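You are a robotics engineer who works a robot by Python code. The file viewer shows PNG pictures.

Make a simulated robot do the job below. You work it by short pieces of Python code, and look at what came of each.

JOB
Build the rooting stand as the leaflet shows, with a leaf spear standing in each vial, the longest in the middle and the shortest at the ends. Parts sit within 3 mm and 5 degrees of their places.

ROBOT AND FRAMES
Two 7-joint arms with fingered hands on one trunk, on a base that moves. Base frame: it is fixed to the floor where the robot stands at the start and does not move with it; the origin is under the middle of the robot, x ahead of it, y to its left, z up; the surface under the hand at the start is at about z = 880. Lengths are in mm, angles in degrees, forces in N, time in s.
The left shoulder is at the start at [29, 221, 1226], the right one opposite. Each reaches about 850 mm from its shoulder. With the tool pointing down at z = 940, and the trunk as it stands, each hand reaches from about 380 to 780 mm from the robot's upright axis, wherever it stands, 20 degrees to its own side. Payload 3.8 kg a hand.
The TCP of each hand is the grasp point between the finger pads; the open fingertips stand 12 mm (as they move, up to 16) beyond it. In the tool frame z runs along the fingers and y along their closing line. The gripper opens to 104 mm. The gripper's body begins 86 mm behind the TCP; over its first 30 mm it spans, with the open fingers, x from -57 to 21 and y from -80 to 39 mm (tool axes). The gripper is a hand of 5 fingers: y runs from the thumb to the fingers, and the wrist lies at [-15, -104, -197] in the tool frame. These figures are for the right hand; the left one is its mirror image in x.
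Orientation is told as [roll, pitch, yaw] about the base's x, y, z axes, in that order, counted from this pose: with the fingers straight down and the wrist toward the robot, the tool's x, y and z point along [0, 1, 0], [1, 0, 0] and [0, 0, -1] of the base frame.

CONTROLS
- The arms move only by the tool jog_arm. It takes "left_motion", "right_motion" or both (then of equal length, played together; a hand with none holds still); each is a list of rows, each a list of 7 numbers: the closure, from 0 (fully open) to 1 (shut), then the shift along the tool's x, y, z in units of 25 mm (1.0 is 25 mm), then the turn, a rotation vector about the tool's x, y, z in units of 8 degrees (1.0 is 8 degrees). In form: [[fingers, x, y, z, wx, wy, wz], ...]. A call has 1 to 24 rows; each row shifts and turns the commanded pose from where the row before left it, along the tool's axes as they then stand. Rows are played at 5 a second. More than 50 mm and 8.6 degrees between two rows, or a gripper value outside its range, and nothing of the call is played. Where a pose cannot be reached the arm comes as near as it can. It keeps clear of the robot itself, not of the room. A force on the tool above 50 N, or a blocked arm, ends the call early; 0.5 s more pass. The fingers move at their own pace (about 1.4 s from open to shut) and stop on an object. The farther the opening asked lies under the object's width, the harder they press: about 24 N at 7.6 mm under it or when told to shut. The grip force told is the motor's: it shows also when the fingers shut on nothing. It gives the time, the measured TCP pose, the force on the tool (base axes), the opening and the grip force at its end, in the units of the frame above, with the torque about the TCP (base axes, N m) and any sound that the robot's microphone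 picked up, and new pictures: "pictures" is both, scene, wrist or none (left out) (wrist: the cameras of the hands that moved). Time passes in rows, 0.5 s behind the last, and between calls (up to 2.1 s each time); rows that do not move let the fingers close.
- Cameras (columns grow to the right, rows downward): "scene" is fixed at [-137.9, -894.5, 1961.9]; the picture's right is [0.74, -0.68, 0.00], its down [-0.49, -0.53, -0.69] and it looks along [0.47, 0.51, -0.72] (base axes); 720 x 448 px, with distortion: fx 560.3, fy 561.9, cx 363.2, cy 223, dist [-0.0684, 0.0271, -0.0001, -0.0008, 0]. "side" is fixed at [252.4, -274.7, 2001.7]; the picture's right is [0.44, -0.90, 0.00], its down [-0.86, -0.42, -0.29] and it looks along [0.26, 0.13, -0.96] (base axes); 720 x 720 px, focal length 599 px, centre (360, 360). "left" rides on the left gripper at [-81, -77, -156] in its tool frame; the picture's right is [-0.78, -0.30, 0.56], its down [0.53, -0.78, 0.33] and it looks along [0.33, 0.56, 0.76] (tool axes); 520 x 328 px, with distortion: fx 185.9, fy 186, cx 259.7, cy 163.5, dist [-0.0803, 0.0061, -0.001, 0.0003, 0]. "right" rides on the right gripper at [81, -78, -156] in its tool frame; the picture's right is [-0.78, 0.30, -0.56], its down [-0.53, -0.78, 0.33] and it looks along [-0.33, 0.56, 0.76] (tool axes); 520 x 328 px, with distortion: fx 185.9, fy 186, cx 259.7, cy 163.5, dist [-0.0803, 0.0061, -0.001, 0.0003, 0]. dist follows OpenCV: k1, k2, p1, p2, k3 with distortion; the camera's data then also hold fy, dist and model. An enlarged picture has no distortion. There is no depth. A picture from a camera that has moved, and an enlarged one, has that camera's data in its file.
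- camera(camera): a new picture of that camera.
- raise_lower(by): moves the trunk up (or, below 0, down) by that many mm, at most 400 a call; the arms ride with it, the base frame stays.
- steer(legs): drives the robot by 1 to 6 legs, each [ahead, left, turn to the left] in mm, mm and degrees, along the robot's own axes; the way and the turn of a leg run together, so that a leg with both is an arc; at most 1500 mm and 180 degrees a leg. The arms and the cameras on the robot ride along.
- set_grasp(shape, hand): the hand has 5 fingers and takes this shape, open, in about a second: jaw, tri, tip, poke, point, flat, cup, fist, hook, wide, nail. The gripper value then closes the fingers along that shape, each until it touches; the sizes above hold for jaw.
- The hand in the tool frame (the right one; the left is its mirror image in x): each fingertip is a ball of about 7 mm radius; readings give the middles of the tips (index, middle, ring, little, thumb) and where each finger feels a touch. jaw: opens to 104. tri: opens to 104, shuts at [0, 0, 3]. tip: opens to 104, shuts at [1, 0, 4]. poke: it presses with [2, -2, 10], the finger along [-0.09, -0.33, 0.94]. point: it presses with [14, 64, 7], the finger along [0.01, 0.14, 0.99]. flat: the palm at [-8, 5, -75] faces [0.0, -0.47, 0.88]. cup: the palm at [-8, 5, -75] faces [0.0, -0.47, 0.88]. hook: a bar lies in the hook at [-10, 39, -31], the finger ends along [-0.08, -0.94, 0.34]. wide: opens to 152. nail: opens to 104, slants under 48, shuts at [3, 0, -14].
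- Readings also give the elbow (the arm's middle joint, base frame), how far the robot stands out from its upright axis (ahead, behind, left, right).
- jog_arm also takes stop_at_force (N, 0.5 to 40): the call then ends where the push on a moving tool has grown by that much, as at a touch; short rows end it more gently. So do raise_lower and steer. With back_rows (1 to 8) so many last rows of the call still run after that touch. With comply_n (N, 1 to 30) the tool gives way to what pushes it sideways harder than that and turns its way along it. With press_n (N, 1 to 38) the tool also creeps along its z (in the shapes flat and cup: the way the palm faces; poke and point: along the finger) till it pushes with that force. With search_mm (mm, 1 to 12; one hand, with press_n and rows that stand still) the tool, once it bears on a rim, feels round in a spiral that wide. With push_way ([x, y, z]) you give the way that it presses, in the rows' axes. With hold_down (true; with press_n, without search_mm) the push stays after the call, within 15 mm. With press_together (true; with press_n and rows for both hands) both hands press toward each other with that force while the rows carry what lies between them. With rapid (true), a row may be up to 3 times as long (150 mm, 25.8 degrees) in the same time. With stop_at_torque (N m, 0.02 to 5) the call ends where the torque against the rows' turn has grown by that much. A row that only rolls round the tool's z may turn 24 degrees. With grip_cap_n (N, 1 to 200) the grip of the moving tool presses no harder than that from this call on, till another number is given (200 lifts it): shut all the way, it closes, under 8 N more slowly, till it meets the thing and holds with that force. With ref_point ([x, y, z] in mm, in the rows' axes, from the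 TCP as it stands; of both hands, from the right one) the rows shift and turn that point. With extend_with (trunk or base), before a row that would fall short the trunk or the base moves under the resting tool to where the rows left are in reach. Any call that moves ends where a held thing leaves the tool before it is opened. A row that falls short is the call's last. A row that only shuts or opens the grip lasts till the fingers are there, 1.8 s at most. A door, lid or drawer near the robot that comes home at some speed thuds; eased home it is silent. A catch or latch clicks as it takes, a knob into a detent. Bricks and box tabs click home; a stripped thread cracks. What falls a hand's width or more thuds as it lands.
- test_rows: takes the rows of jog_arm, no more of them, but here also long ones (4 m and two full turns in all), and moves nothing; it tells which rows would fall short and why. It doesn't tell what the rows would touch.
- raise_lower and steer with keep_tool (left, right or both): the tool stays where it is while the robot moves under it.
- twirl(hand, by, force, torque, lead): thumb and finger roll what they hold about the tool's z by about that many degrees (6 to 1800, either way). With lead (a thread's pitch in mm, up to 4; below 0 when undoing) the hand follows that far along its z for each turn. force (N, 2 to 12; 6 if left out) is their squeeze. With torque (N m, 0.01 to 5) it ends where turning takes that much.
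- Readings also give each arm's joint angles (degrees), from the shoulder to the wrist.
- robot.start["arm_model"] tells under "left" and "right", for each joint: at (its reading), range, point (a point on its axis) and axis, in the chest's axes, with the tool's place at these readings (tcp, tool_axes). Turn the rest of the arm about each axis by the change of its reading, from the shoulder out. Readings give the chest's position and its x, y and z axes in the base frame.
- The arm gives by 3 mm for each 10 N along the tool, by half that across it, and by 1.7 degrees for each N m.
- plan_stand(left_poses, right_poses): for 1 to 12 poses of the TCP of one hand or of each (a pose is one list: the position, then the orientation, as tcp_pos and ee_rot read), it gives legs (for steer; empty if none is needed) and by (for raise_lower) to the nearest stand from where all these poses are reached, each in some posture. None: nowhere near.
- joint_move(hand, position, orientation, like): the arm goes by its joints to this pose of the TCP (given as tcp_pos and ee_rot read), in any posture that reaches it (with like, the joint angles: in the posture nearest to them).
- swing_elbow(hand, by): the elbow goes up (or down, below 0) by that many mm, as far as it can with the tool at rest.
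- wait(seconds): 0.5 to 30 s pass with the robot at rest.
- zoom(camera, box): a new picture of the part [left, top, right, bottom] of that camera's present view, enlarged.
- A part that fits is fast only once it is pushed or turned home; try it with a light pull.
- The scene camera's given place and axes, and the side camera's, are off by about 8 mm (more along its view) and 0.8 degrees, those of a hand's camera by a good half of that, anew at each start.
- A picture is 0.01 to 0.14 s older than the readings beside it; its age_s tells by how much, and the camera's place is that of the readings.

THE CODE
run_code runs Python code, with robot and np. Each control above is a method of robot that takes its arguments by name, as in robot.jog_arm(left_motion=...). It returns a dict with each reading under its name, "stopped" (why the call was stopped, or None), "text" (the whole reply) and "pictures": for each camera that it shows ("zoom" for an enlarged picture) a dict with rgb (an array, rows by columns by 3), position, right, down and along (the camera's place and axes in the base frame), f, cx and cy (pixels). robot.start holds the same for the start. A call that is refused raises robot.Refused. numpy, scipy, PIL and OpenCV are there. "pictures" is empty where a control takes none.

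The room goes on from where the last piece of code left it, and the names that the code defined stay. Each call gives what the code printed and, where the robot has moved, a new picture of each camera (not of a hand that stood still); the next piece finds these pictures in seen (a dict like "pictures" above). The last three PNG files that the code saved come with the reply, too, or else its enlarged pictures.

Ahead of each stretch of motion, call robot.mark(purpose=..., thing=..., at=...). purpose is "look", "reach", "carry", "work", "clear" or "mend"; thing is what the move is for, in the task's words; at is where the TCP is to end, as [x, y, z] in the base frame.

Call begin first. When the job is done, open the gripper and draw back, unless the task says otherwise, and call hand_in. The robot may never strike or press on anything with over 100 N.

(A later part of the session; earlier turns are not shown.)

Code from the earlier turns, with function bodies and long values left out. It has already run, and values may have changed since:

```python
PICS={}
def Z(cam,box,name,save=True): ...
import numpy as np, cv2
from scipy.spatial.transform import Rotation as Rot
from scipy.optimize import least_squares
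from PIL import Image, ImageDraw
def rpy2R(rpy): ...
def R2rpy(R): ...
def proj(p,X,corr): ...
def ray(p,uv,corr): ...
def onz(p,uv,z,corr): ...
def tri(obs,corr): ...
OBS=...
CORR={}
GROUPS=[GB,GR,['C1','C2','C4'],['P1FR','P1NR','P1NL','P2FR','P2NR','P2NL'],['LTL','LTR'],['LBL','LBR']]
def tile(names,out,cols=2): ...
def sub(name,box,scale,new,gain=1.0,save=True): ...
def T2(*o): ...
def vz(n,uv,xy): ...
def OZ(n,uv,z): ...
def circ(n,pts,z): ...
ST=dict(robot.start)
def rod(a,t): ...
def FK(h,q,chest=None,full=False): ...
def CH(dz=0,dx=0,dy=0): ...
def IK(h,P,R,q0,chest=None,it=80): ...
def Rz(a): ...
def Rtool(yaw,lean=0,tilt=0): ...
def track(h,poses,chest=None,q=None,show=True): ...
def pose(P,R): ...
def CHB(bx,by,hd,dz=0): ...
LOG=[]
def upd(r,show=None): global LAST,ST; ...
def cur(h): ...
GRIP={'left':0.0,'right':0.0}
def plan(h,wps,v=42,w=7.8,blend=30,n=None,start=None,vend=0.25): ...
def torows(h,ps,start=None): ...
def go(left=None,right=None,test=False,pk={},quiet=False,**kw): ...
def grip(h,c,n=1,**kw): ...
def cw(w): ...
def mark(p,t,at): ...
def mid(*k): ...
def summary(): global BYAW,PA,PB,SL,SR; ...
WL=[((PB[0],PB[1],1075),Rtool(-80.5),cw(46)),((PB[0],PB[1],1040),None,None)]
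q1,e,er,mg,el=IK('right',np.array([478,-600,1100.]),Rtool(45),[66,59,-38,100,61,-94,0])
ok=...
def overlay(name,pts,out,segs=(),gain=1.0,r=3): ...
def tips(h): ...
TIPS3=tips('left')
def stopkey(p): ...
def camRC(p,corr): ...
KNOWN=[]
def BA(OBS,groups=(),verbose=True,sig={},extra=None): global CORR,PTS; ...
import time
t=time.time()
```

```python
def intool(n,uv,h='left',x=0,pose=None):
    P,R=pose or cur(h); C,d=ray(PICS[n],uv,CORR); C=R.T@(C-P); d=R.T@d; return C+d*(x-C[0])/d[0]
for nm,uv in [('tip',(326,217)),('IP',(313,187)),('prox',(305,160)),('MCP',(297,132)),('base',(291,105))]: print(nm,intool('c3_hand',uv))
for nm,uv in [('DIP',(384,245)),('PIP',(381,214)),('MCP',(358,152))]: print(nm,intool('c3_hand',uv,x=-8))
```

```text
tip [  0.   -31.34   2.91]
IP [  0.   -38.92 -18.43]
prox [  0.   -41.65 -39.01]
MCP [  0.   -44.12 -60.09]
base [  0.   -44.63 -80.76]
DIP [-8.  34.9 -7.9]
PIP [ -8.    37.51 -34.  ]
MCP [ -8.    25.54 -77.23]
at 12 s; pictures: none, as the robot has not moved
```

```python
mark('reach','first post',[PB[0],PB[1],966])
go(left=[((PB[0]+0.6,PB[1]+0.6,966),Rtool(-80.3),cw(40))],pk=dict(v=25))
grip('left',1.0,grip_cap_n=18); print(LAST['text'])
Z('left',[215,130,335,260],'l4'); Z('scene',[215,108,290,183],'c4')
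```

```text
left P [488.2, 259.4, 966.8] rot [0.2, 0.0, -80.7] F [0.2, -0.6, -0.3] T [0.02, 0.03, 0.01] w 40.9 g 0.0 q [62.0, 57.0, -46.0, 56.0, 104.0, -93.0, -88.0]
  extra {"left joints allow a turn about the tool's z of": [40.0, -260.0]}
left P [488.3, 259.1, 966.4] rot [0.2, 0.1, -80.7] F [-0.2, 0.2, -1.2] T [-0.01, -0.03, -0.01] w 18.6 g 18.1 q [62.0, 57.0, -46.0, 55.0, 104.0, -93.0, -88.0]
  extra {'left_mean force': [-0.04, -0.23, 0.36], 'left_touch': [[-8.1, 8.3, 3.9], [9.6, 7.6, 3.9], None, None, [0.3, -13.8, 1.7]], 'right_mean force': [0.15, -0.18, -0.16], "left joints allow a turn about the tool's z of": [40.0, -260.0]}
clock: 14.9
left_tcp_pos: [488.3, 259.1, 966.4]
left_ee_rot: [0.2, 0.1, -80.7]
left_ft_force: [-0.2, 0.2, -1.2]
left_mean force: [-0.04, -0.23, 0.36]
left_ft_torque: [-0.01, -0.03, -0.01]
left_width: 18.6
left_finger_force: 18.1
left_shape: tri
left_fingertips: [[-8.1, 12.5, 3.7], [9.6, 12.2, 4.4], [25.2, -6.7, -56.3], [36.1, -7.5, -61.6], [0.4, -19.9, 3.7]]
left_touch: [[-8.1, 8.3, 3.9], [9.6, 7.6, 3.9], -, -, [0.3, -13.8, 1.7]]
left_joint angles: [62.3, 57.3, -46.0, 55.4, 104.1, -92.8, -87.5]
left_elbow: [166.2, 288.2, 1151.7]
right_tcp_pos: [478.5, -599.2, 1100.0]
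right_ee_rot: [-0.1, -0.1, 45.0]
right_ft_force: [-0.2, 1.1, -0.2]
right_mean force: [0.15, -0.18, -0.16]
right_ft_torque: [0.03, 0.02, -0.01]
right_width: 103.6
right_finger_force: 0.1
right_shape: jaw
right_fingertips: [[6.3, 57.8, 3.2], [-10.9, 59.2, 3.6], [-28.4, 59.1, -0.9], [-42.4, 57.1, -19.7], [-0.4, -58.4, 1.8]]
right_joint angles: [63.0, 73.2, -39.0, 81.1, 102.3, -81.3, -40.7]
right_elbow: [103.8, -665.6, 1193.4]
left joints allow a turn about the tool's z of: [40.0, -260.0]
trunk travel left (down, up): [-300.0, 156.0]
robot x, y, heading: [-25.4, -170.3, -0.1]
stands out: [586.0, 346.0, 590.0, 563.0]
chest position: [-36.1, -168.6, 1229.6]
chest axes: [[0.9978, -0.0015, -0.0658], [0.0015, 1.0, 0.0], [0.0658, -0.0001, 0.9978]]
l4 (327, 520, 3) 453.8 220.7 82.7
c4 (450, 720, 3) 3337.3 1022.4 687.8
at 15 s; pictures: scene, left, side, l4.png, c4.png
```

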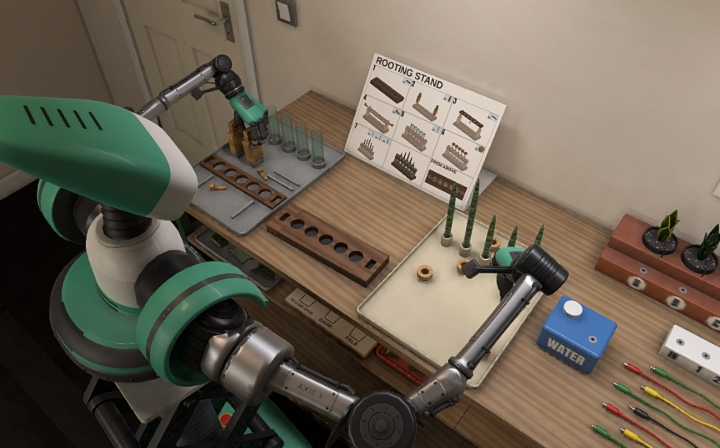

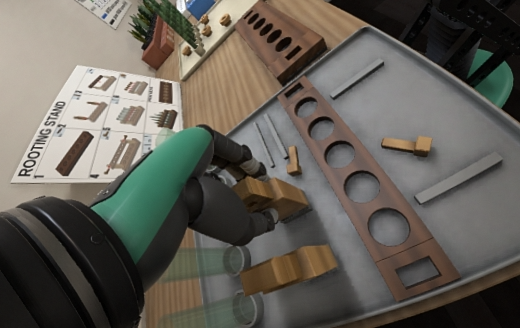

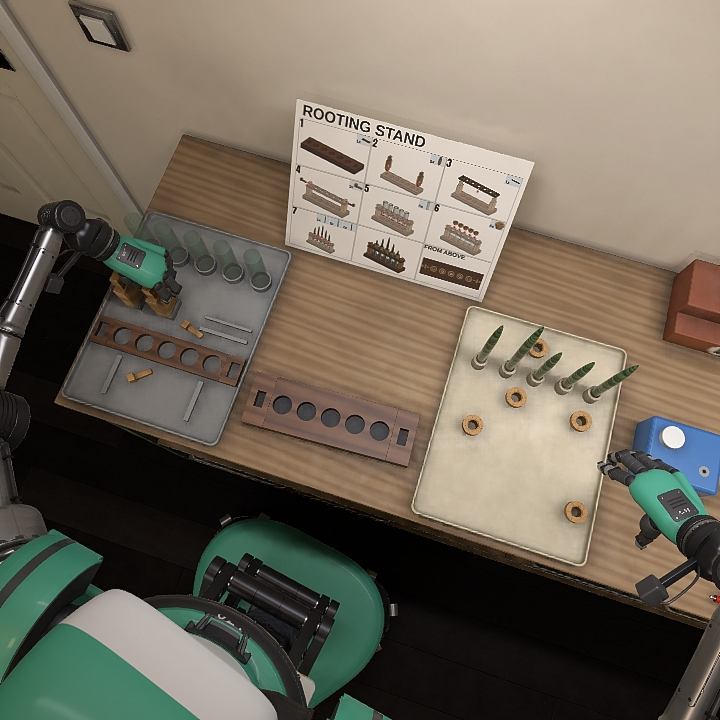

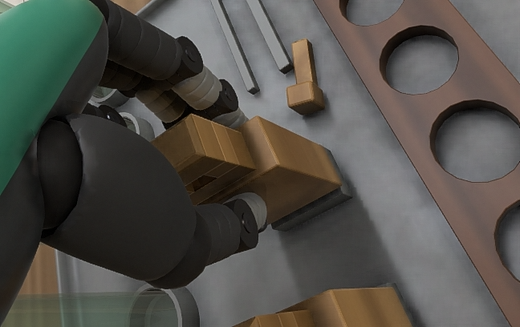

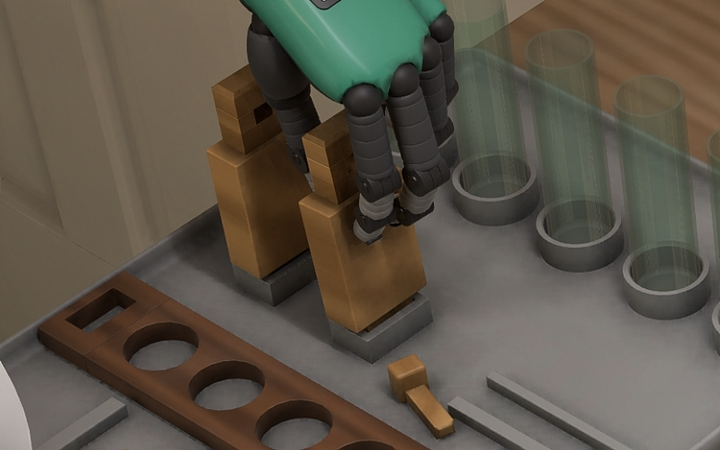

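```python
CMD={'left':(np.array([488.4,258.3,966.1]),rpy2R([-0.1,0,-80.55])),'right':cur('right')}
def sync(h,k=1.0):
    P,R=CMD[h]; Pm,Rm=cur(h); CMD[h]=(P+k*(Pm-P),Rot.from_rotvec(k*Rot.from_matrix(Rm@R.T).as_rotvec()).as_matrix()@R)
def go(left=None,right=None,test=False,pk={},quiet=False,k=0.3,**kw):
    W={h:w for h,w in (('left',left),('right',right)) if w}
    n=pk.get('n') or max(len(plan(h,w,start=CMD[h],**pk)) for h,w in W.items())
    ps={h:plan(h,w,start=CMD[h],**dict(pk,n=n)) for h,w in W.items()}
    rows={h:torows(h,ps[h],CMD[h]) for h in W}
    if test:
        for h in rows:
            rr=rows[h]
            if n>24: rr=torows(h,plan(h,W[h],start=CMD[h],**dict(pk,n=24)),CMD[h])
            print(h,n,'rows:',robot.test_rows(**{h+'_motion':rr})['text'].split('\n')[0])
        return
    m=-(-n//24); kk=-(-n//m)
    for i in range(0,n,kk):
        r=robot.jog_arm(**{h+'_motion':rows[h][i:i+kk] for h in rows},**kw)
        for h in rows: GRIP[h]=rows[h][i:i+kk][-1][0]; CMD[h]=ps[h][i:i+kk][-1][:2]
        upd(r,[] if (quiet or (i+kk<n and not r.get('stopped'))) else list(rows))
        if r.get('stopped'): break
    for h in rows:
        if not quiet: print('  meas-cmd',cur(h)[0]-CMD[h][0])
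        sync(h,1.0 if r.get('stopped') else k)
    return r
def upd(r,show=None):
    global ST,LAST
    LAST=r
    for k,v in r.items():
        if k not in('pictures','text'): ST[k]=v
    LOG.append({k:v for k,v in r.items() if k!='pictures'})
    if r.get('stopped'): print('STOPPED:',r['stopped'])
    for h in (show or []):
        print(h,'P',ST[h+'_tcp_pos'],'rot',ST[h+'_ee_rot'],'F',r.get(h+'_mean force',ST[h+'_ft_force']),'T',ST[h+'_ft_torque'],'w',ST[h+'_width'],'g',ST[h+'_finger_force'],'q',np.round(ST[h+'_joint angles']).astype(int).tolist())
        if h+'_touch' in r: print('  touch',r[h+'_touch'])
    known=set(robot.start.keys())
    ex={k:v for k,v in r.items() if k not in known and 'touch' not in k and 'mean force' not in k and 'joints allow' not in k}
    if ex: print('  extra',ex)
    return r
P=CMD['left'][0]
Rp=Rtool(BYAW-90)
tgt=np.r_[SR[:2],996]
mark('carry','first post',tgt)
W=[(P+[0,0,50],None,1),((470,0,1020),Rp,1),(tgt+[0,0,22],None,1),(tgt,None,1)]
go(left=W,pk=dict(blend=18))
Z('left',[215,130,345,260],'l5'); Z('scene',[335,205,415,290],'c5'); Z('side',[350,385,450,485],'s5')
```

```text
left P [458.7, -263.8, 994.3] rot [-0.2, 0.1, -78.2] F [-1.1, -0.1, -0.1] T [0.0, -0.01, 0.01] w 15.7 g 17.7 q [70, 16, -65, 85, 76, -69, -18]
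  touch [[-7.8, 9.0, 4.4], [9.7, 7.8, 3.9], None, None, [0.9, -12.7, 3.6]]
  meas-cmd [-0.58  0.23 -1.7 ]
l5 (327, 520, 3) 451.6 207.8 82.8
c5 (450, 720, 3) 2971.7 297.1 95.0
s5 (720, 720, 3) 4310.0 72.0 -180.0
at 19 s; pictures: scene, left, side, l5.png, c5.png, s5.png
```

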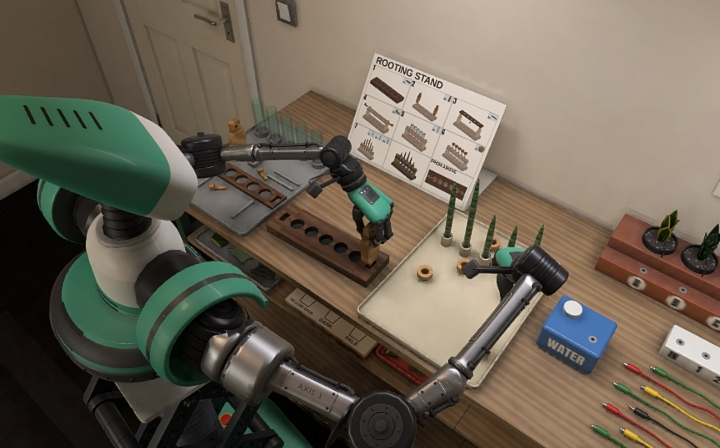

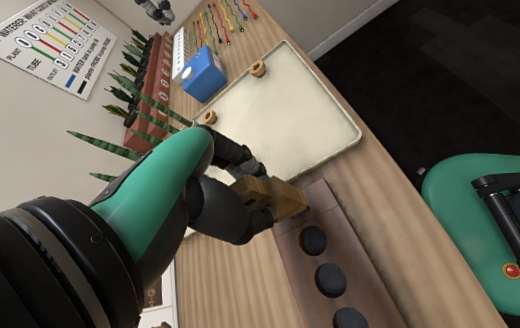

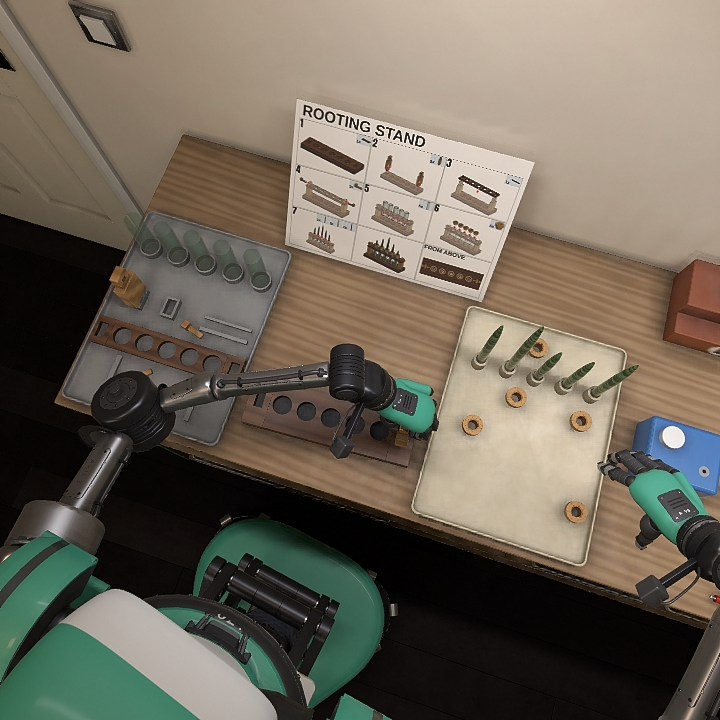

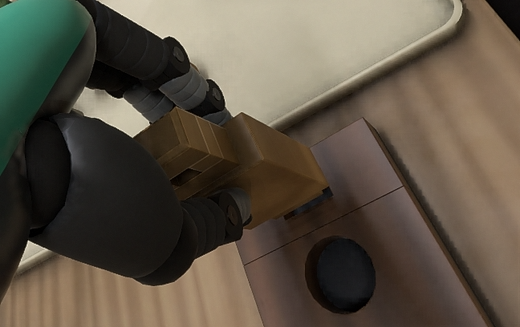

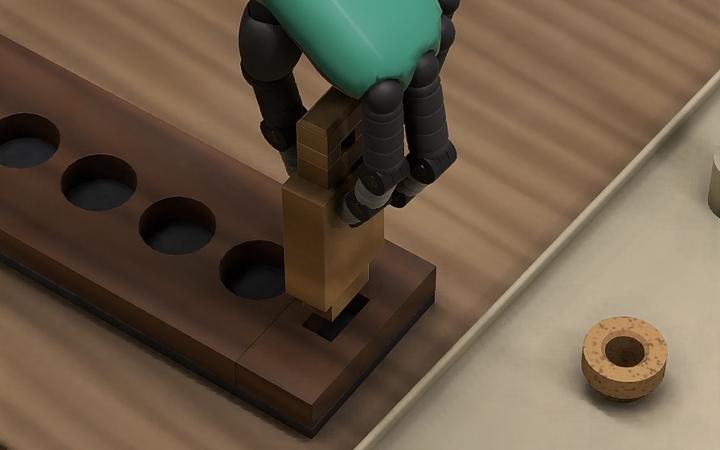

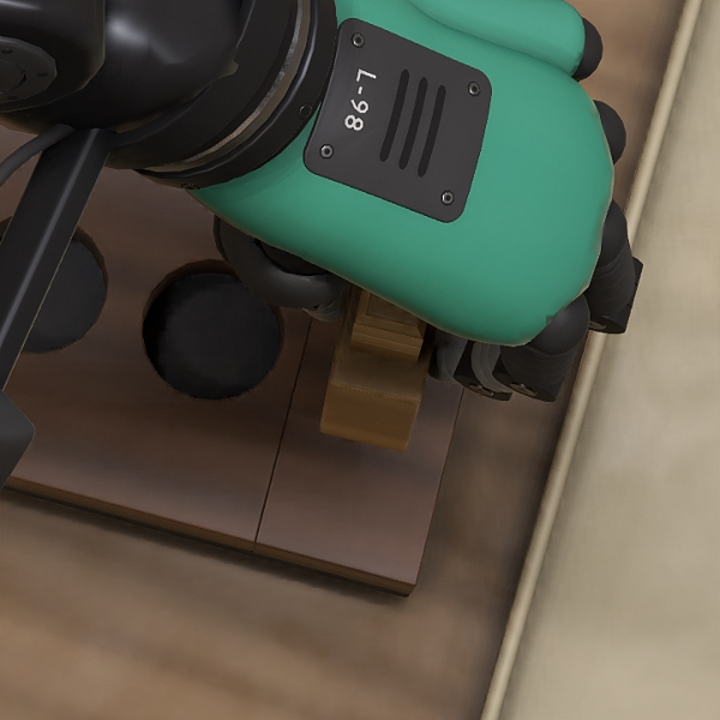

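```python
from scipy.ndimage import map_coordinates, gaussian_filter
def box_edges(lo,hi,step=2.5,trim=1.5,ns=None):
    lo=np.array(lo,float); hi=np.array(hi,float); P=[];T=[]
    for a in range(3):
        b,c=[i for i in range(3) if i!=a]
        n=ns[a] if ns else max(2,int((hi[a]-lo[a]-2*trim)/step)+1)
        for vb in (lo[b],hi[b]):
            for vc in (lo[c],hi[c]):
                p=np.zeros((n,3)); p[:,a]=np.linspace(lo[a]+trim,hi[a]-trim,n); p[:,b]=vb; p[:,c]=vc
                t=np.zeros((n,3)); t[:,a]=1; P.append(p); T.append(t)
    return np.vstack(P),np.vstack(T)
def hidden(P,C,boxes,eps=0.15):
    d=C-P; h=np.zeros(len(P),bool)
    for lo,hi in boxes:
        lo=np.array(lo)+eps; hi=np.array(hi)-eps
        with np.errstate(divide='ignore',invalid='ignore'):
            t1=(lo-P)/d; t2=(hi-P)/d
        tn=np.minimum(t1,t2).max(1); tf=np.maximum(t1,t2).min(1); h|=(tn<tf)&(tf>0)&(tn<1)
    return h
def pose6(x): return np.array(x[:3],float),Rot.from_euler('xyz',x[3:6],degrees=True).as_matrix()
def boxmodel(boxes,extra=None,occ=None):
    E=[box_edges(*b) for b in boxes]+([extra] if extra else []); P=np.vstack([e[0] for e in E]); T=np.vstack([e[1] for e in E])
    def m(x,C,vis=False):
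        t,R=pose6(x)
        if vis: return ~hidden(P,R.T@(C-t),occ or boxes)
        return P@R.T+t,T@R.T
    return m
def finger_occ(h,pose=None,ft=None):
    "rough capsules of the gripping fingers, to mask edges"
    P,R=pose or cur(h); ft=np.array(ft if ft is not None else ST[h+'_fingertips']); S=[]
    for i,t in enumerate(ft):
        if t[2]<-30: continue
        sg=1 if i<4 else -1
        ch=[t,t+[0,sg*8,-11],t+[0,sg*15,-35],np.array([t[0],26,-77]) if i<4 else np.array([0,-44,-80])]
        for a,b,r in zip(ch[:-1],ch[1:],(8.5,10,12) if i<4 else (9,11,16)):
            for s in np.linspace(0,1,7): S.append(np.r_[P+R@(a+(b-a)*s),r])
    m=1 if h=='right' else -1
    for c in [(-12*m,5,-90),(-12*m,-15,-110),(-12*m,-40,-125),(-12*m,-70,-160)]: S.append(np.r_[P+R@np.array(c),34])
    return np.array(S)
def occ_sph(X,C,S):
    if S is None or len(S)==0: return np.zeros(len(X),bool)
    d=C-X; L=np.linalg.norm(d,axis=1); d=d/L[:,None]; w=S[None,:,:3]-X[:,None,:]
    t=np.clip((w*d[:,None,:]).sum(2),0,L[:,None]-30); return (np.linalg.norm(w-t[...,None]*d[:,None,:],axis=2)<S[None,:,3]).any(1)
def efit(model,x0,names,prior,S=None,ranges=(3,2,1.2,0.8,0.6),out='fit',gain=1.5,thr=1.2,crop=True,wt={},show=True,minpx=2.0):
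    x=np.array(x0,float); x0=x.copy(); prior=np.array(prior,float); free=prior>0
    IM={n:gaussian_filter(np.sqrt(PICS[n]['rgb'].astype(float))*16,(0.8,0.8,0)) for n in names}
    for rg in ranges:
        M=[]
        for n in names:
            p=PICS[n]; R,C=camRC(p,CORR); X,T=model(x,C); vis=model(x,C,True)&~occ_sph(X,C,S)
            uv=proj(p,X,CORR); t=proj(p,X+0.1*T,CORR)-uv; t/=np.linalg.norm(t,axis=1)[:,None]+1e-12; nr=np.c_[-t[:,1],t[:,0]]
            H,W=p['rgb'].shape[:2]; vis&=(uv[:,0]>4)&(uv[:,0]<W-4)&(uv[:,1]>4)&(uv[:,1]<H-4)
            if vis.sum()==0: continue
            sc=p['f']/np.median((X-C)@R[:,2]); rp=max(rg*sc,minpx); o=np.arange(-rp-1,rp+1.01,0.25); I=np.where(vis)[0]; prof=0
            for a in (-2,-1,0,1,2):
                q=uv[I,None,:]+o[None,:,None]*nr[I,None,:]+a*t[I,None,:]-0.5
                prof=prof+np.stack([map_coordinates(IM[n][...,c],[q[...,1],q[...,0]],order=1,mode='nearest') for c in range(3)],-1)/5
            g=np.linalg.norm(prof[:,8:]-prof[:,:-8],axis=2)/2/np.sqrt(3); oo=o[4:-4]
            pk=np.zeros_like(g,bool); pk[:,1:-1]=(g[:,1:-1]>=g[:,:-2])&(g[:,1:-1]>=g[:,2:])
            sc2=np.where(pk,np.sqrt(g)*np.exp(-0.5*(oo/(0.8*rp))**2),0); j=sc2.argmax(1); gg=g[np.arange(len(I)),j]; ok=(gg>thr)&(sc2.max(1)>0)
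            M.append((n,C,I[ok],uv[I[ok]]+oo[j[ok],None]*nr[I[ok]],nr[I[ok]],sc))
        def res(y):
            xx=x.copy(); xx[free]=y; r=[]
            for n,C,I,q,nr,sc in M:
                if len(I): r.append(((proj(PICS[n],model(xx,C)[0][I],CORR)-q)*nr).sum(1)/max(0.7,0.35*rg*sc*0.6)*wt.get(n,1))
            r.append((y-x0[free])/prior[free]*2); return np.concatenate(r)
        s=least_squares(res,x[free],loss='cauchy',f_scale=1.0); x[free]=s.x
    ims=[]
    for n,C,I,q,nr,sc in M:
        p=PICS[n]; X,_=model(x,C); vis=model(x,C,True); uv=proj(p,X,CORR)
        e=((uv[I]-q)*nr).sum(1)/sc if len(I) else np.zeros(1)
        if show: print(' ',n,len(I),'med|e| %.2f mm'%np.median(np.abs(e)),end=';')
        H,W=p['rgb'].shape[:2]; lo=np.clip(uv.min(0)-12*sc,0,[W-10,H-10]); hi=np.clip(uv.max(0)+12*sc,lo+10,[W,H]); k=min(520/(hi-lo).max(),5)
        im=Image.fromarray(np.clip(p['rgb']*gain,0,255).astype(np.uint8)).resize(tuple(((hi-lo)*k).astype(int)),Image.BICUBIC,box=(*lo,*hi)); d=ImageDraw.Draw(im)
        used=np.zeros(len(X),bool); used[I]=True
        for (a,b),us in zip((uv[vis]-lo)*k,used[vis]): d.ellipse([a-1,b-1,a+0.5,b+0.5],fill=(0,255,255) if us else (255,0,0))
        ims.append(im)
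    if show: print()
    if out and ims: tile(ims,out,2 if len(ims) in(2,4) else 3)
    return x
# post dimensions from the start pictures
def postdim(x,C,vis=False):
    bx=[((-x[6],-x[7],-x[8]),(x[6],x[7],0)),((-x[9],-x[10],0),(x[9],x[10],x[11]))]
    E=[box_edges(*bx[0],ns=(16,8,24)),box_edges(*bx[1],ns=(10,6,12))]; P=np.vstack([e[0] for e in E]); T=np.vstack([e[1] for e in E]); t,R=pose6(x)
    if vis: return ~hidden(P,R.T@(C-t),bx)&(P[:,2]<x[11]-1)
    return P@R.T+t,T@R.T
x=efit(postdim,[*PB,0,0,9.5,24,11,69,15,8.3,35],['s_posts','c_posts','l3_post','l_posts'],[3,3,3,1,1,3,1,1,2,1,1,0],out='fit0',ranges=(1.5,1,0.7,0.5)); print(x)
POSTB=[((-x[6],-x[7],-x[8]),(x[6],x[7],0)),((-x[9],-x[10],0),(x[9],x[10],33.5))]
Z('right',[105,20,185,90],'r5')
```

```text
s_posts 178 med|e| 0.09 mm;  c_posts 170 med|e| 0.20 mm;  l3_post 169 med|e| 0.14 mm;  l_posts 152 med|e| 0.28 mm;
[485.97 255.66 975.57  -0.13   0.02   8.73  23.51  10.77  68.38  14.76   7.87  35.  ]
r5 (327, 520, 3) 706.1 737.3 613.1
at 19 s; pictures: fit0.png, r5.png
```

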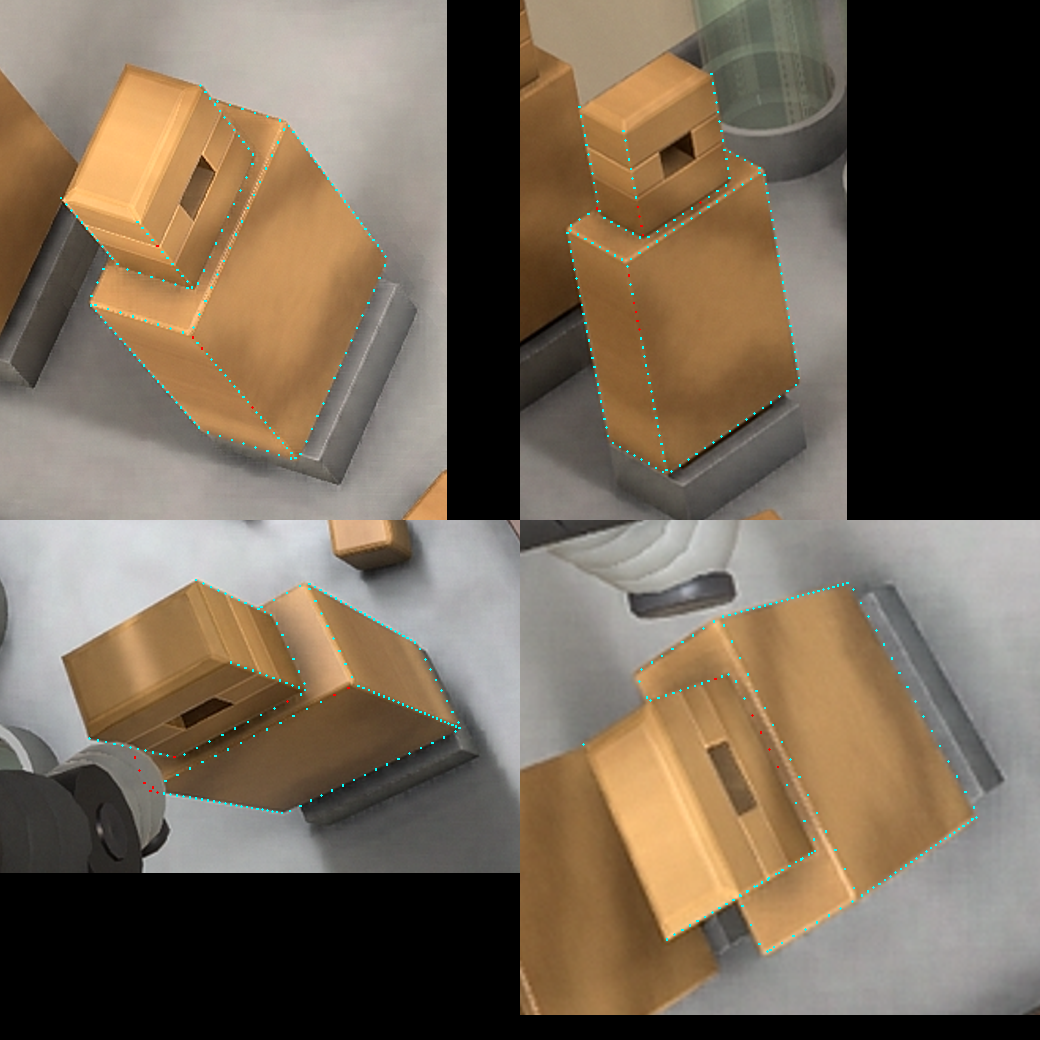

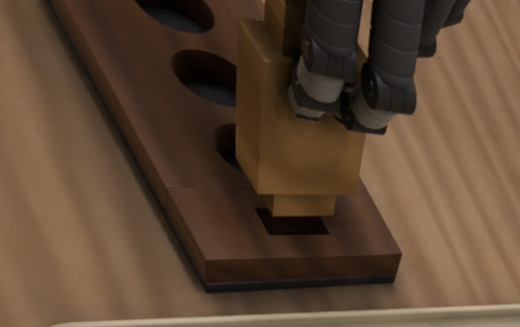

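```python
def rect_edges(cx,cy,hx,hy,z,n=(10,6),trim=1.5):
    P=[];T=[]
    for s in(-1,1):
        P.append(np.c_[cx+np.linspace(-hx+trim,hx-trim,n[0]),np.full(n[0],cy+s*hy),np.full(n[0],z)]); T.append(np.tile([1.,0,0],(n[0],1)))
        P.append(np.c_[np.full(n[1],cx+s*hx),cy+np.linspace(-hy+trim,hy-trim,n[1]),np.full(n[1],z)]); T.append(np.tile([0,1.,0],(n[1],1)))
    return np.vstack(P),np.vstack(T)
def circ_edges(cx,cy,r,z,n=32):
    a=np.arange(n)*2*np.pi/n; return np.c_[cx+r*np.cos(a),cy+r*np.sin(a),np.full(n,z)],np.c_[-np.sin(a),np.cos(a),np.zeros(n)]
def plate(x,C,vis=False):
    # x: pose, half width, half length, slot y, slot hx, slot hy, pitch, hole r
    hw,hl,sy,hx,hy,pt,r=x[6:13]
    E=[rect_edges(0,0,hw,hl,0,(14,50))]+[rect_edges(0,s*sy,hx,hy,0) for s in(-1,1)]+[circ_edges(0,k*pt,r,0,20) for k in range(-2,3)]
    P=np.vstack([e[0] for e in E]); T=np.vstack([e[1] for e in E]); t,R=pose6(x)
    if vis: return np.ones(len(P),bool)
    return P@R.T+t,T@R.T
BASE=efit(plate,[*(SL+SR)/2,0,0,BYAW,49.5,159,137.4,15.3,8.2,46.4,18.2],['s_mid','s_baseR2','c_mid','c_baseR','l2_baseL','l2_baseR','r2_base','r_baseL','l3_base'],[2,2,2,.01,.01,1,1,1,1,1,1,1,1],out='fit0',ranges=(1.5,1,0.7,0.5)); print(BASE)
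def postm(x,C,vis=False):
    bx=POSTB+[((-x[6],-x[7],-68.4-x[8]),(x[6],x[7],-68.4))]
    E=[box_edges(*bx[0],ns=(16,8,24)),box_edges(*bx[1],ns=(10,6,12)),box_edges(*bx[2],ns=(12,7,6))]; P=np.vstack([e[0] for e in E]); T=np.vstack([e[1] for e in E]); t,R=pose6(x)
    if vis: return ~hidden(P,R.T@(C-t),bx)&(P[:,2]<33)
    return P@R.T+t,T@R.T
P,R=cur('left')
x=efit(postm,[*(P+R@[-1,-3,-8]),-2,0,BYAW,14.8,7.7,14],['s5','c5','l5','r5'],[5,5,5,5,5,5,1,1,2],S=finger_occ('left')); print(x)
def inbase(X): t,R=pose6(BASE); return R.T@(np.array(X)-t)
def frombase(X): t,R=pose6(BASE); return t+R@np.array(X,float)
t,Rr=pose6(x); print('tenon end in base frame',inbase(t+Rr@[0,0,-68.4-x[8]]),'shoulder',inbase(t))
```

```text
s_mid 115 med|e| 0.13 mm;  s_baseR2 162 med|e| 0.19 mm;  c_mid 154 med|e| 0.12 mm;  c_baseR 134 med|e| 0.13 mm;  l2_baseL 167 med|e| 0.32 mm;  l2_baseR 124 med|e| 0.18 mm;  r2_base 141 med|e| 0.36 mm;  r_baseL 160 med|e| 0.15 mm;  l3_base 272 med|e| 0.71 mm;
[ 431.13 -129.68  908.56    0.13   -0.     11.76   49.45  158.8   137.26   15.34    8.38   46.72   18.24]
  s5 100 med|e| 0.17 mm;  c5 156 med|e| 0.17 mm;  l5 69 med|e| 0.22 mm;  r5 145 med|e| 0.28 mm;
[ 459.13 -260.98 1005.85   -1.66    0.02   12.18   15.01    7.87   17.2 ]
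tenon end in base frame [   0.65 -136.71   12.03] shoulder [   0.66 -134.04   97.59]
at 19 s; pictures: fit0.png, fit.png
```

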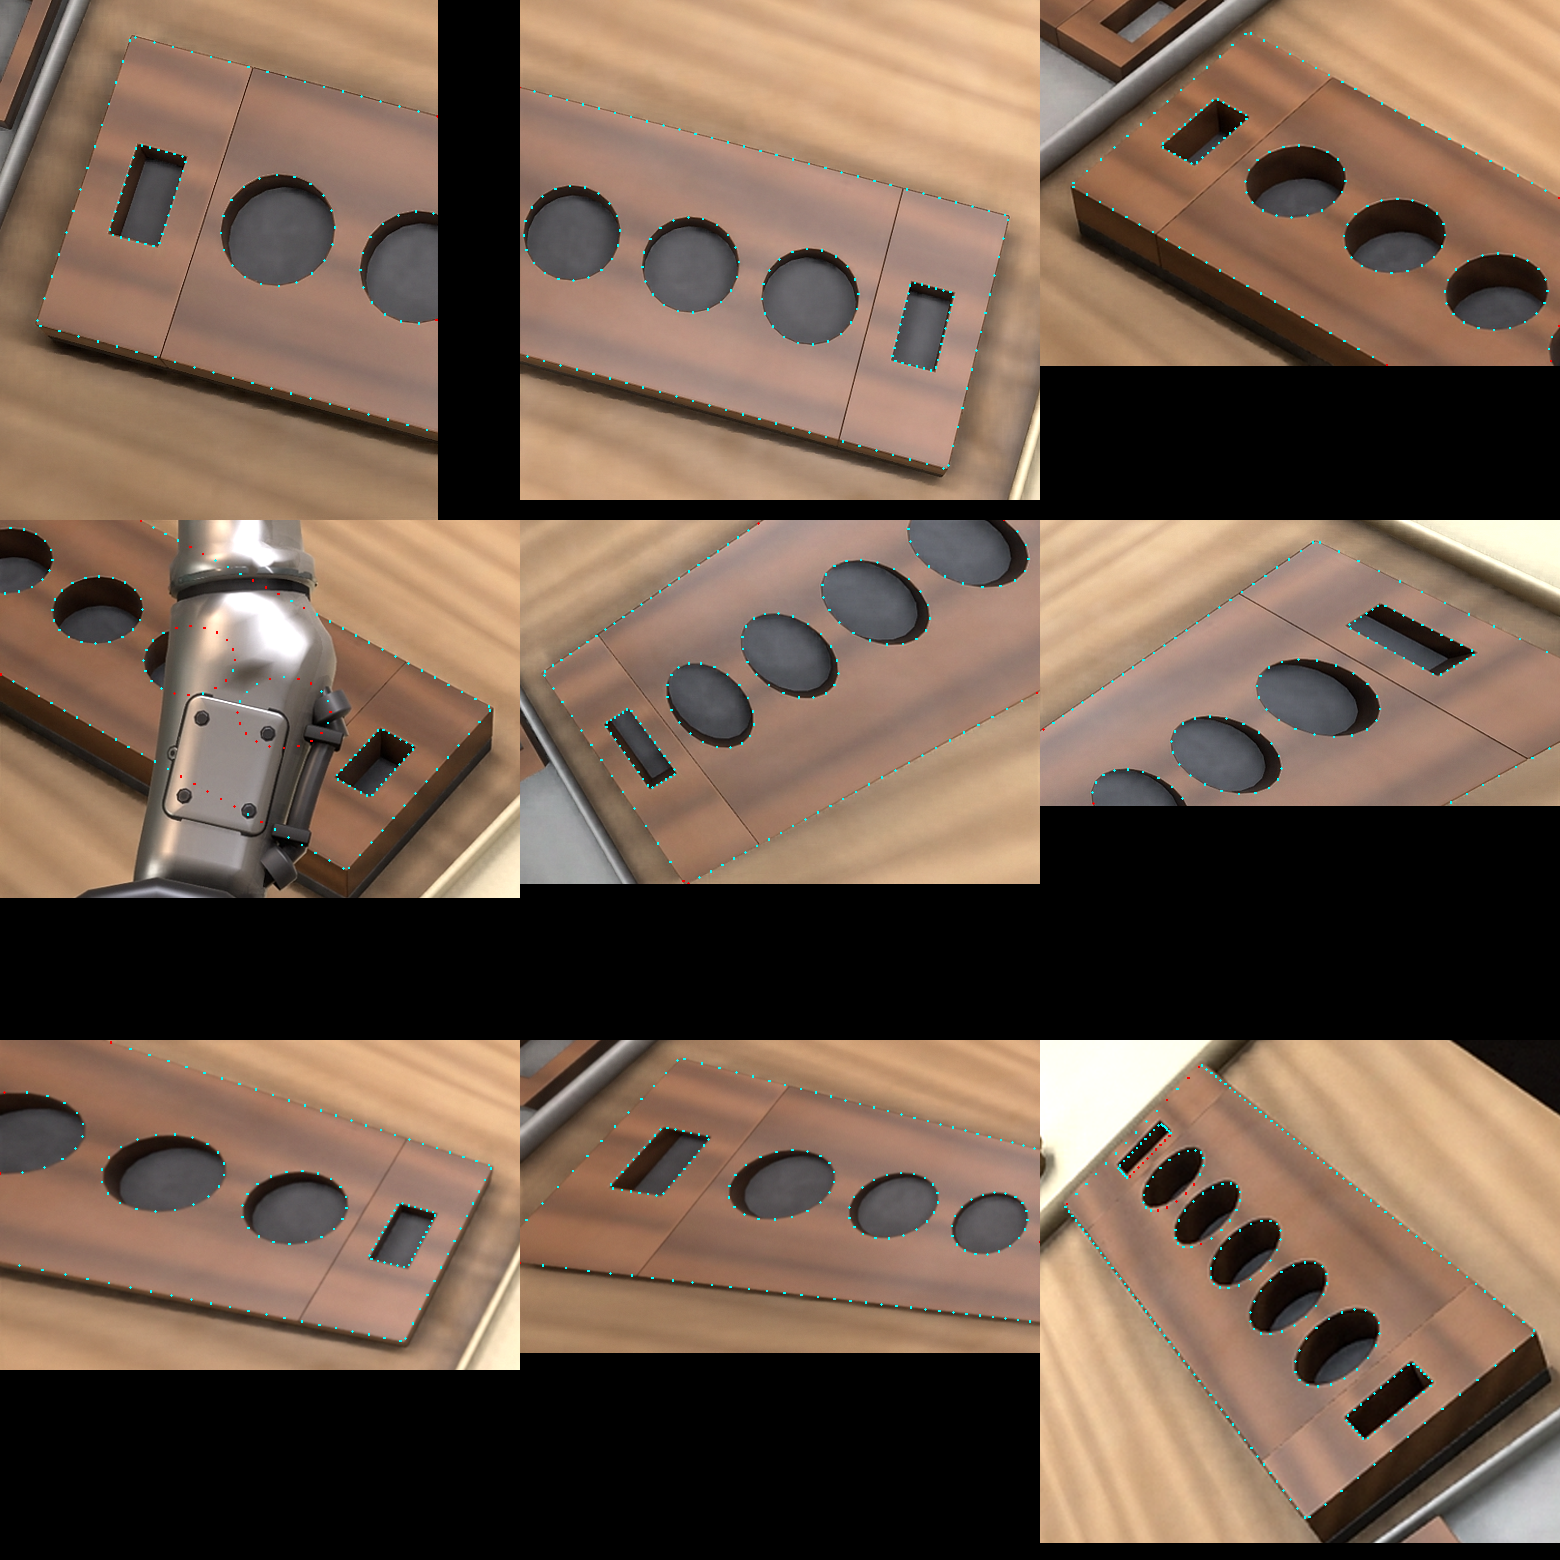

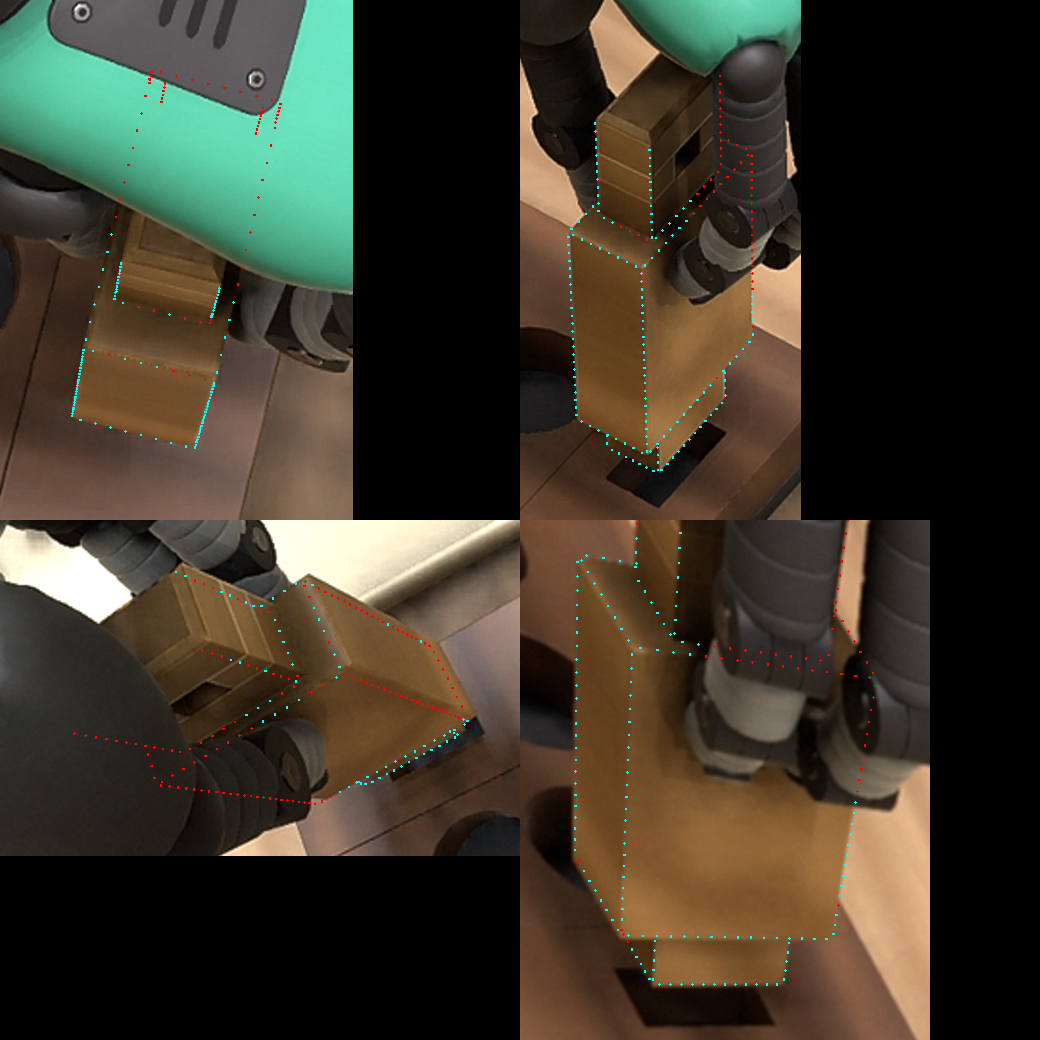

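```python
BASE[3]=0; BASE[4]=0
def objmove(h,x,t2,R2):
    "hand pose that takes the held thing from pose x to (t2,R2)"
    t,R=pose6(x); P,Rh=CMD[h]; D=R2@R.T; return np.array(t2)+D@(P-t),D@Rh
RB=Rz(BASE[5])
P1_,R1_=objmove('left',x,frombase([0,-137.26,68.4+17.2+4]),RB)
P2_,R2_=objmove('left',x,frombase([0,-137.26,68.4-2.5]),RB)
mark('carry','first post',P2_+[0,0,2.5])
go(left=[(P1_,R1_,1),(P2_,R2_,1)],pk=dict(v=4,w=1,blend=1.5,vend=0.75),stop_at_force=6)
print('expected seated z',P2_[2]+2.5)
Z('scene',[335,205,415,290],'c5',False); Z('side',[350,385,450,485],'s5',False); Z('right',[105,20,185,90],'r5',False)
x=efit(postm,[*frombase([0,-137.26,68.4+ST['left_tcp_pos'][2]-P2_[2]-2.5]),0,0,BASE[5],14.8,7.8,17.2],['s5','c5','r5'],[3,3,3,3,3,3,0,0,0],S=finger_occ('left')); print(x,inbase(x[:3]))
```

```text
left P [458.7, -267.7, 967.0] rot [0.1, 1.4, -78.7] F [0.0, -0.6, 1.8] T [0.01, 0.01, -0.01] w 15.8 g 17.5 q [68, 15, -67, 83, 75, -68, -19]
  touch [[-8.1, 9.3, 4.1], [8.9, 8.0, 3.3], None, None, [-0.5, -13.0, 3.0]]
  meas-cmd [-0.29 -0.96  2.98]
expected seated z 966.5210704878345
c5 (450, 720, 3) 2971.7 297.1 95.0
s5 (720, 720, 3) 4310.0 72.0 -180.0
r5 (327, 520, 3) 706.1 737.3 613.1
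  s5 108 med|e| 0.09 mm;  c5 146 med|e| 0.12 mm;  r5 83 med|e| 0.36 mm;
[ 459.08 -263.87  978.05    0.04   -0.08   12.57   14.8     7.8    17.2 ] [   0.02 -137.08   69.49]
at 21 s; pictures: scene, left, side, fit.png
```

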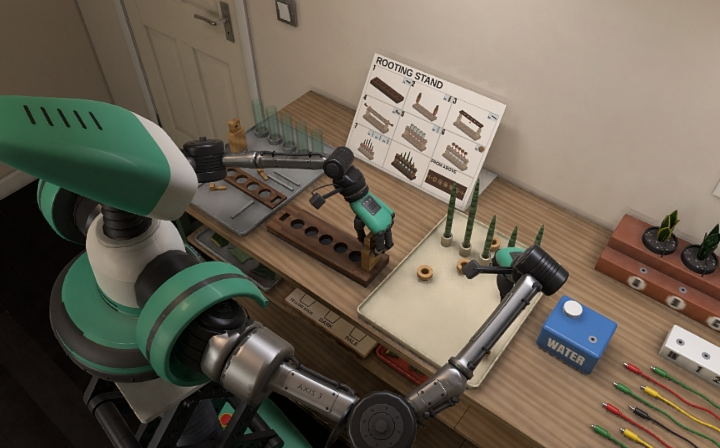

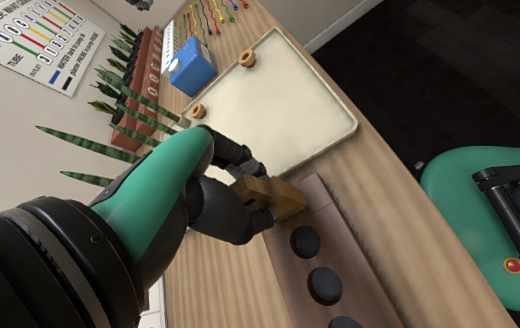

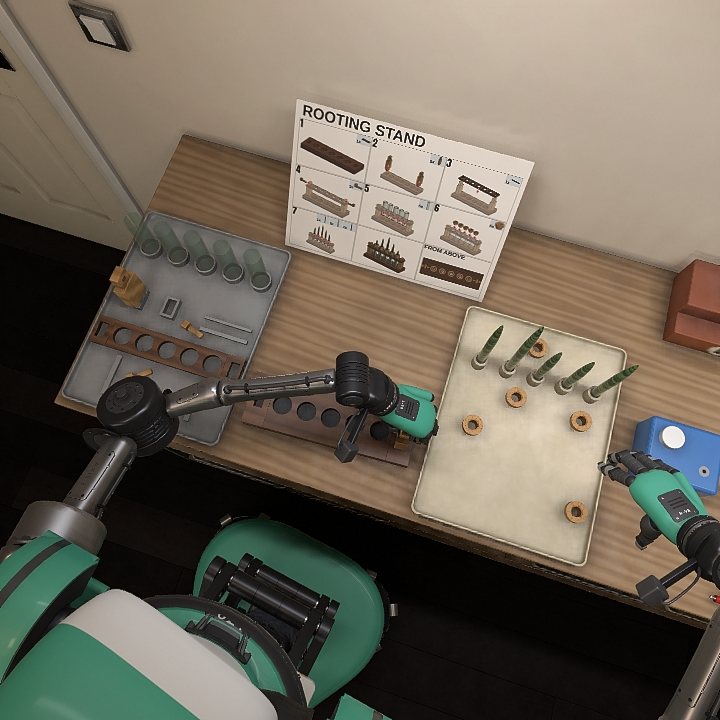

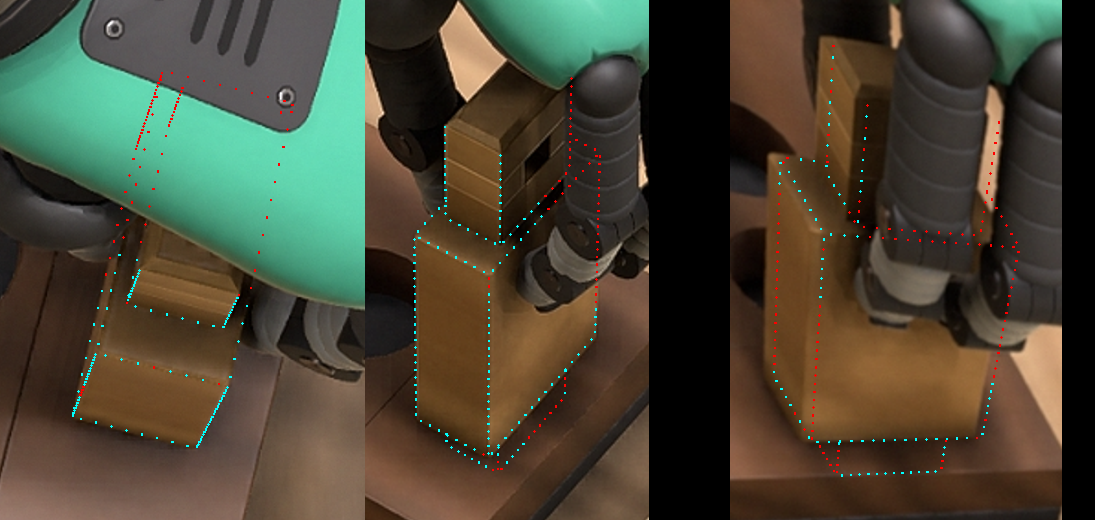

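```python
mark('work','first post',cur('left')[0]-[0,0,1])
r=robot.jog_arm(left_motion=[[1,0,0,0,0,0,0]]*3,press_n=9); upd(r,['left'])
Z('scene',[335,205,415,290],'c5',False); Z('side',[350,385,450,485],'s5',False)
x=efit(postm,x,['s5','c5'],[3,3,3,3,3,3,0,0,0],S=finger_occ('left')); print(x,inbase(x[:3]))
```

```text
left P [458.5, -267.8, 966.5] rot [0.0, 1.5, -78.7] F [0.86, 0.08, 6.31] T [0.0, 0.01, -0.03] w 15.9 g 17.6 q [68, 15, -67, 83, 75, -68, -20]
  touch [[-8.1, 9.1, 4.2], [9.0, 8.2, 4.1], None, None, [-0.6, -13.1, 3.0]]
c5 (450, 720, 3) 2971.7 297.1 95.0
s5 (720, 720, 3) 4310.0 72.0 -180.0
  s5 110 med|e| 0.13 mm;  c5 146 med|e| 0.11 mm;
[ 459.11 -263.94  977.47    0.03   -0.13   12.37   14.8     7.8    17.2 ] [   0.03 -137.15   68.9 ]
at 22 s; pictures: scene, side, fit.png
```

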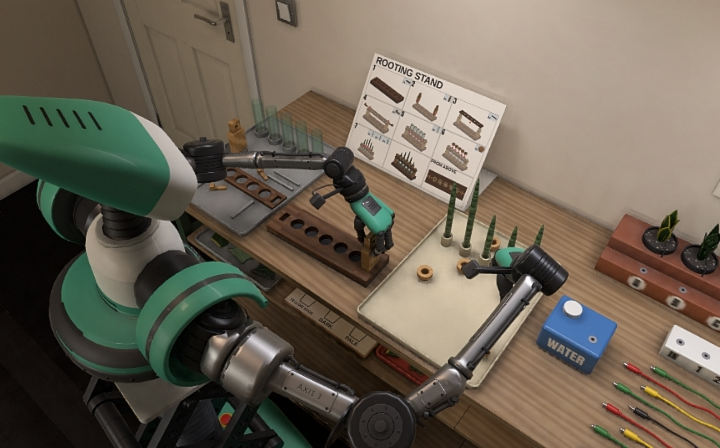

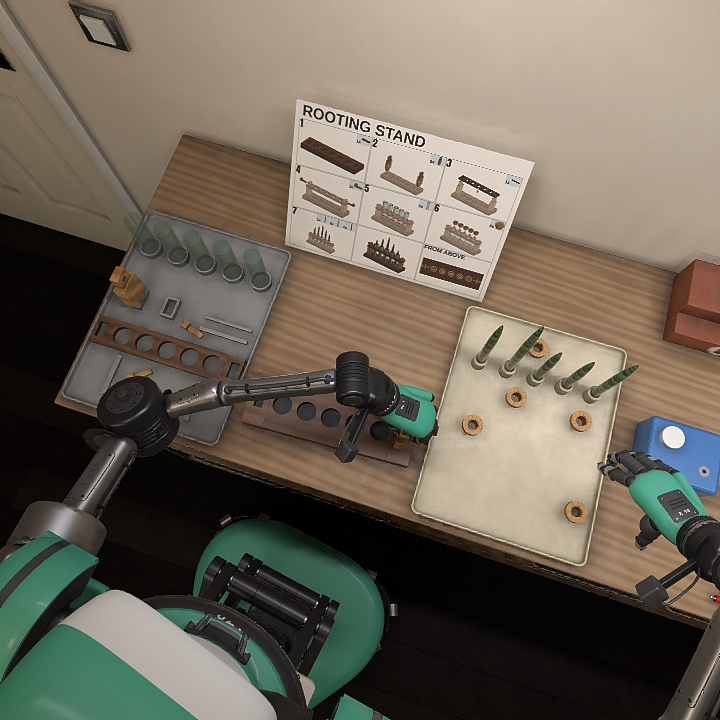

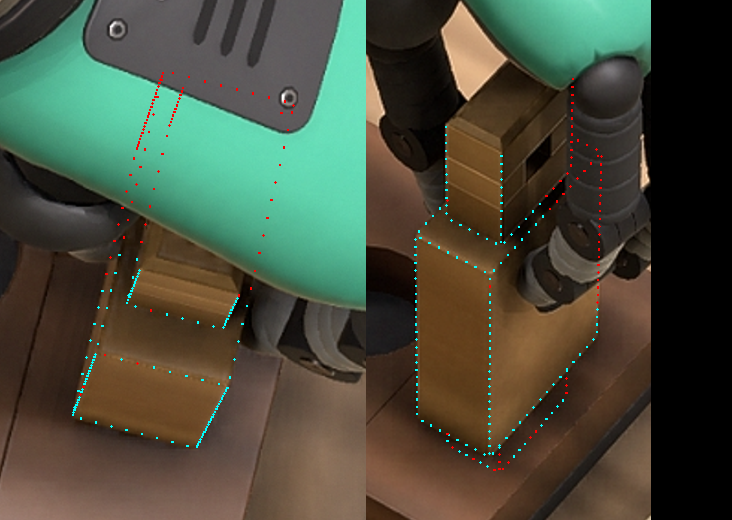

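```python
def postm0(x,C,vis=False):
    E=[box_edges(*POSTB[0],ns=(16,8,24)),box_edges(*POSTB[1],ns=(10,6,12))]; P=np.vstack([e[0] for e in E]); T=np.vstack([e[1] for e in E]); t,R=pose6(x)
    if vis: return ~hidden(P,R.T@(C-t),POSTB)&(P[:,2]<33)
    return P@R.T+t,T@R.T
Z('side',[85,245,205,365],'s6',False); Z('scene',[215,108,290,183],'c6',False)
xA=efit(postm0,[*PA,0,0,9],['s6','c6'],[3,3,3,1,1,3],out=None); print(xA)
CMD['left']=(cur('left')[0]-[0,0,2.0],cur('left')[1])
P=CMD['left'][0]
mark('clear','first post',P+[0,0,70])
grip('left',cw(44))
Rg=Rtool(xA[5]-90); G=xA[:3]+Rg@[0,2,9]
mark('reach','second post',G)
go(left=[(P+[0,0,85],None,None),((470,100,1060),Rg,None),(G+[0,0,88],None,None),(G,None,None)],pk=dict(blend=20))
print(G)
```

```text
s6 (720, 720, 3) 3591.7 1650.0 690.0
c6 (450, 720, 3) 3337.3 1022.4 687.8
  s6 175 med|e| 0.15 mm;  c6 172 med|e| 0.23 mm;
[475.22 324.68 975.27  -0.19   0.09   9.47]
left P [458.9, -268.1, 966.5] rot [0.0, 1.5, -78.7] F [0.06, 0.28, 0.41] T [-0.01, 0.0, 0.01] w 43.4 g 0.2 q [68, 15, -67, 83, 75, -68, -20]
left P [473.4, 323.5, 965.0] rot [0.0, 0.0, -80.6] F [-0.8, 0.8, -0.5] T [-0.01, -0.03, -0.02] w 43.3 g 0.1 q [67, 54, -43, 38, 98, -100, -100]
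  meas-cmd [-2.15  0.79 -1.27]
[475.55 322.71 966.27]
at 30 s; pictures: scene, left, side, 096_zoom.png, 097_zoom.png
```

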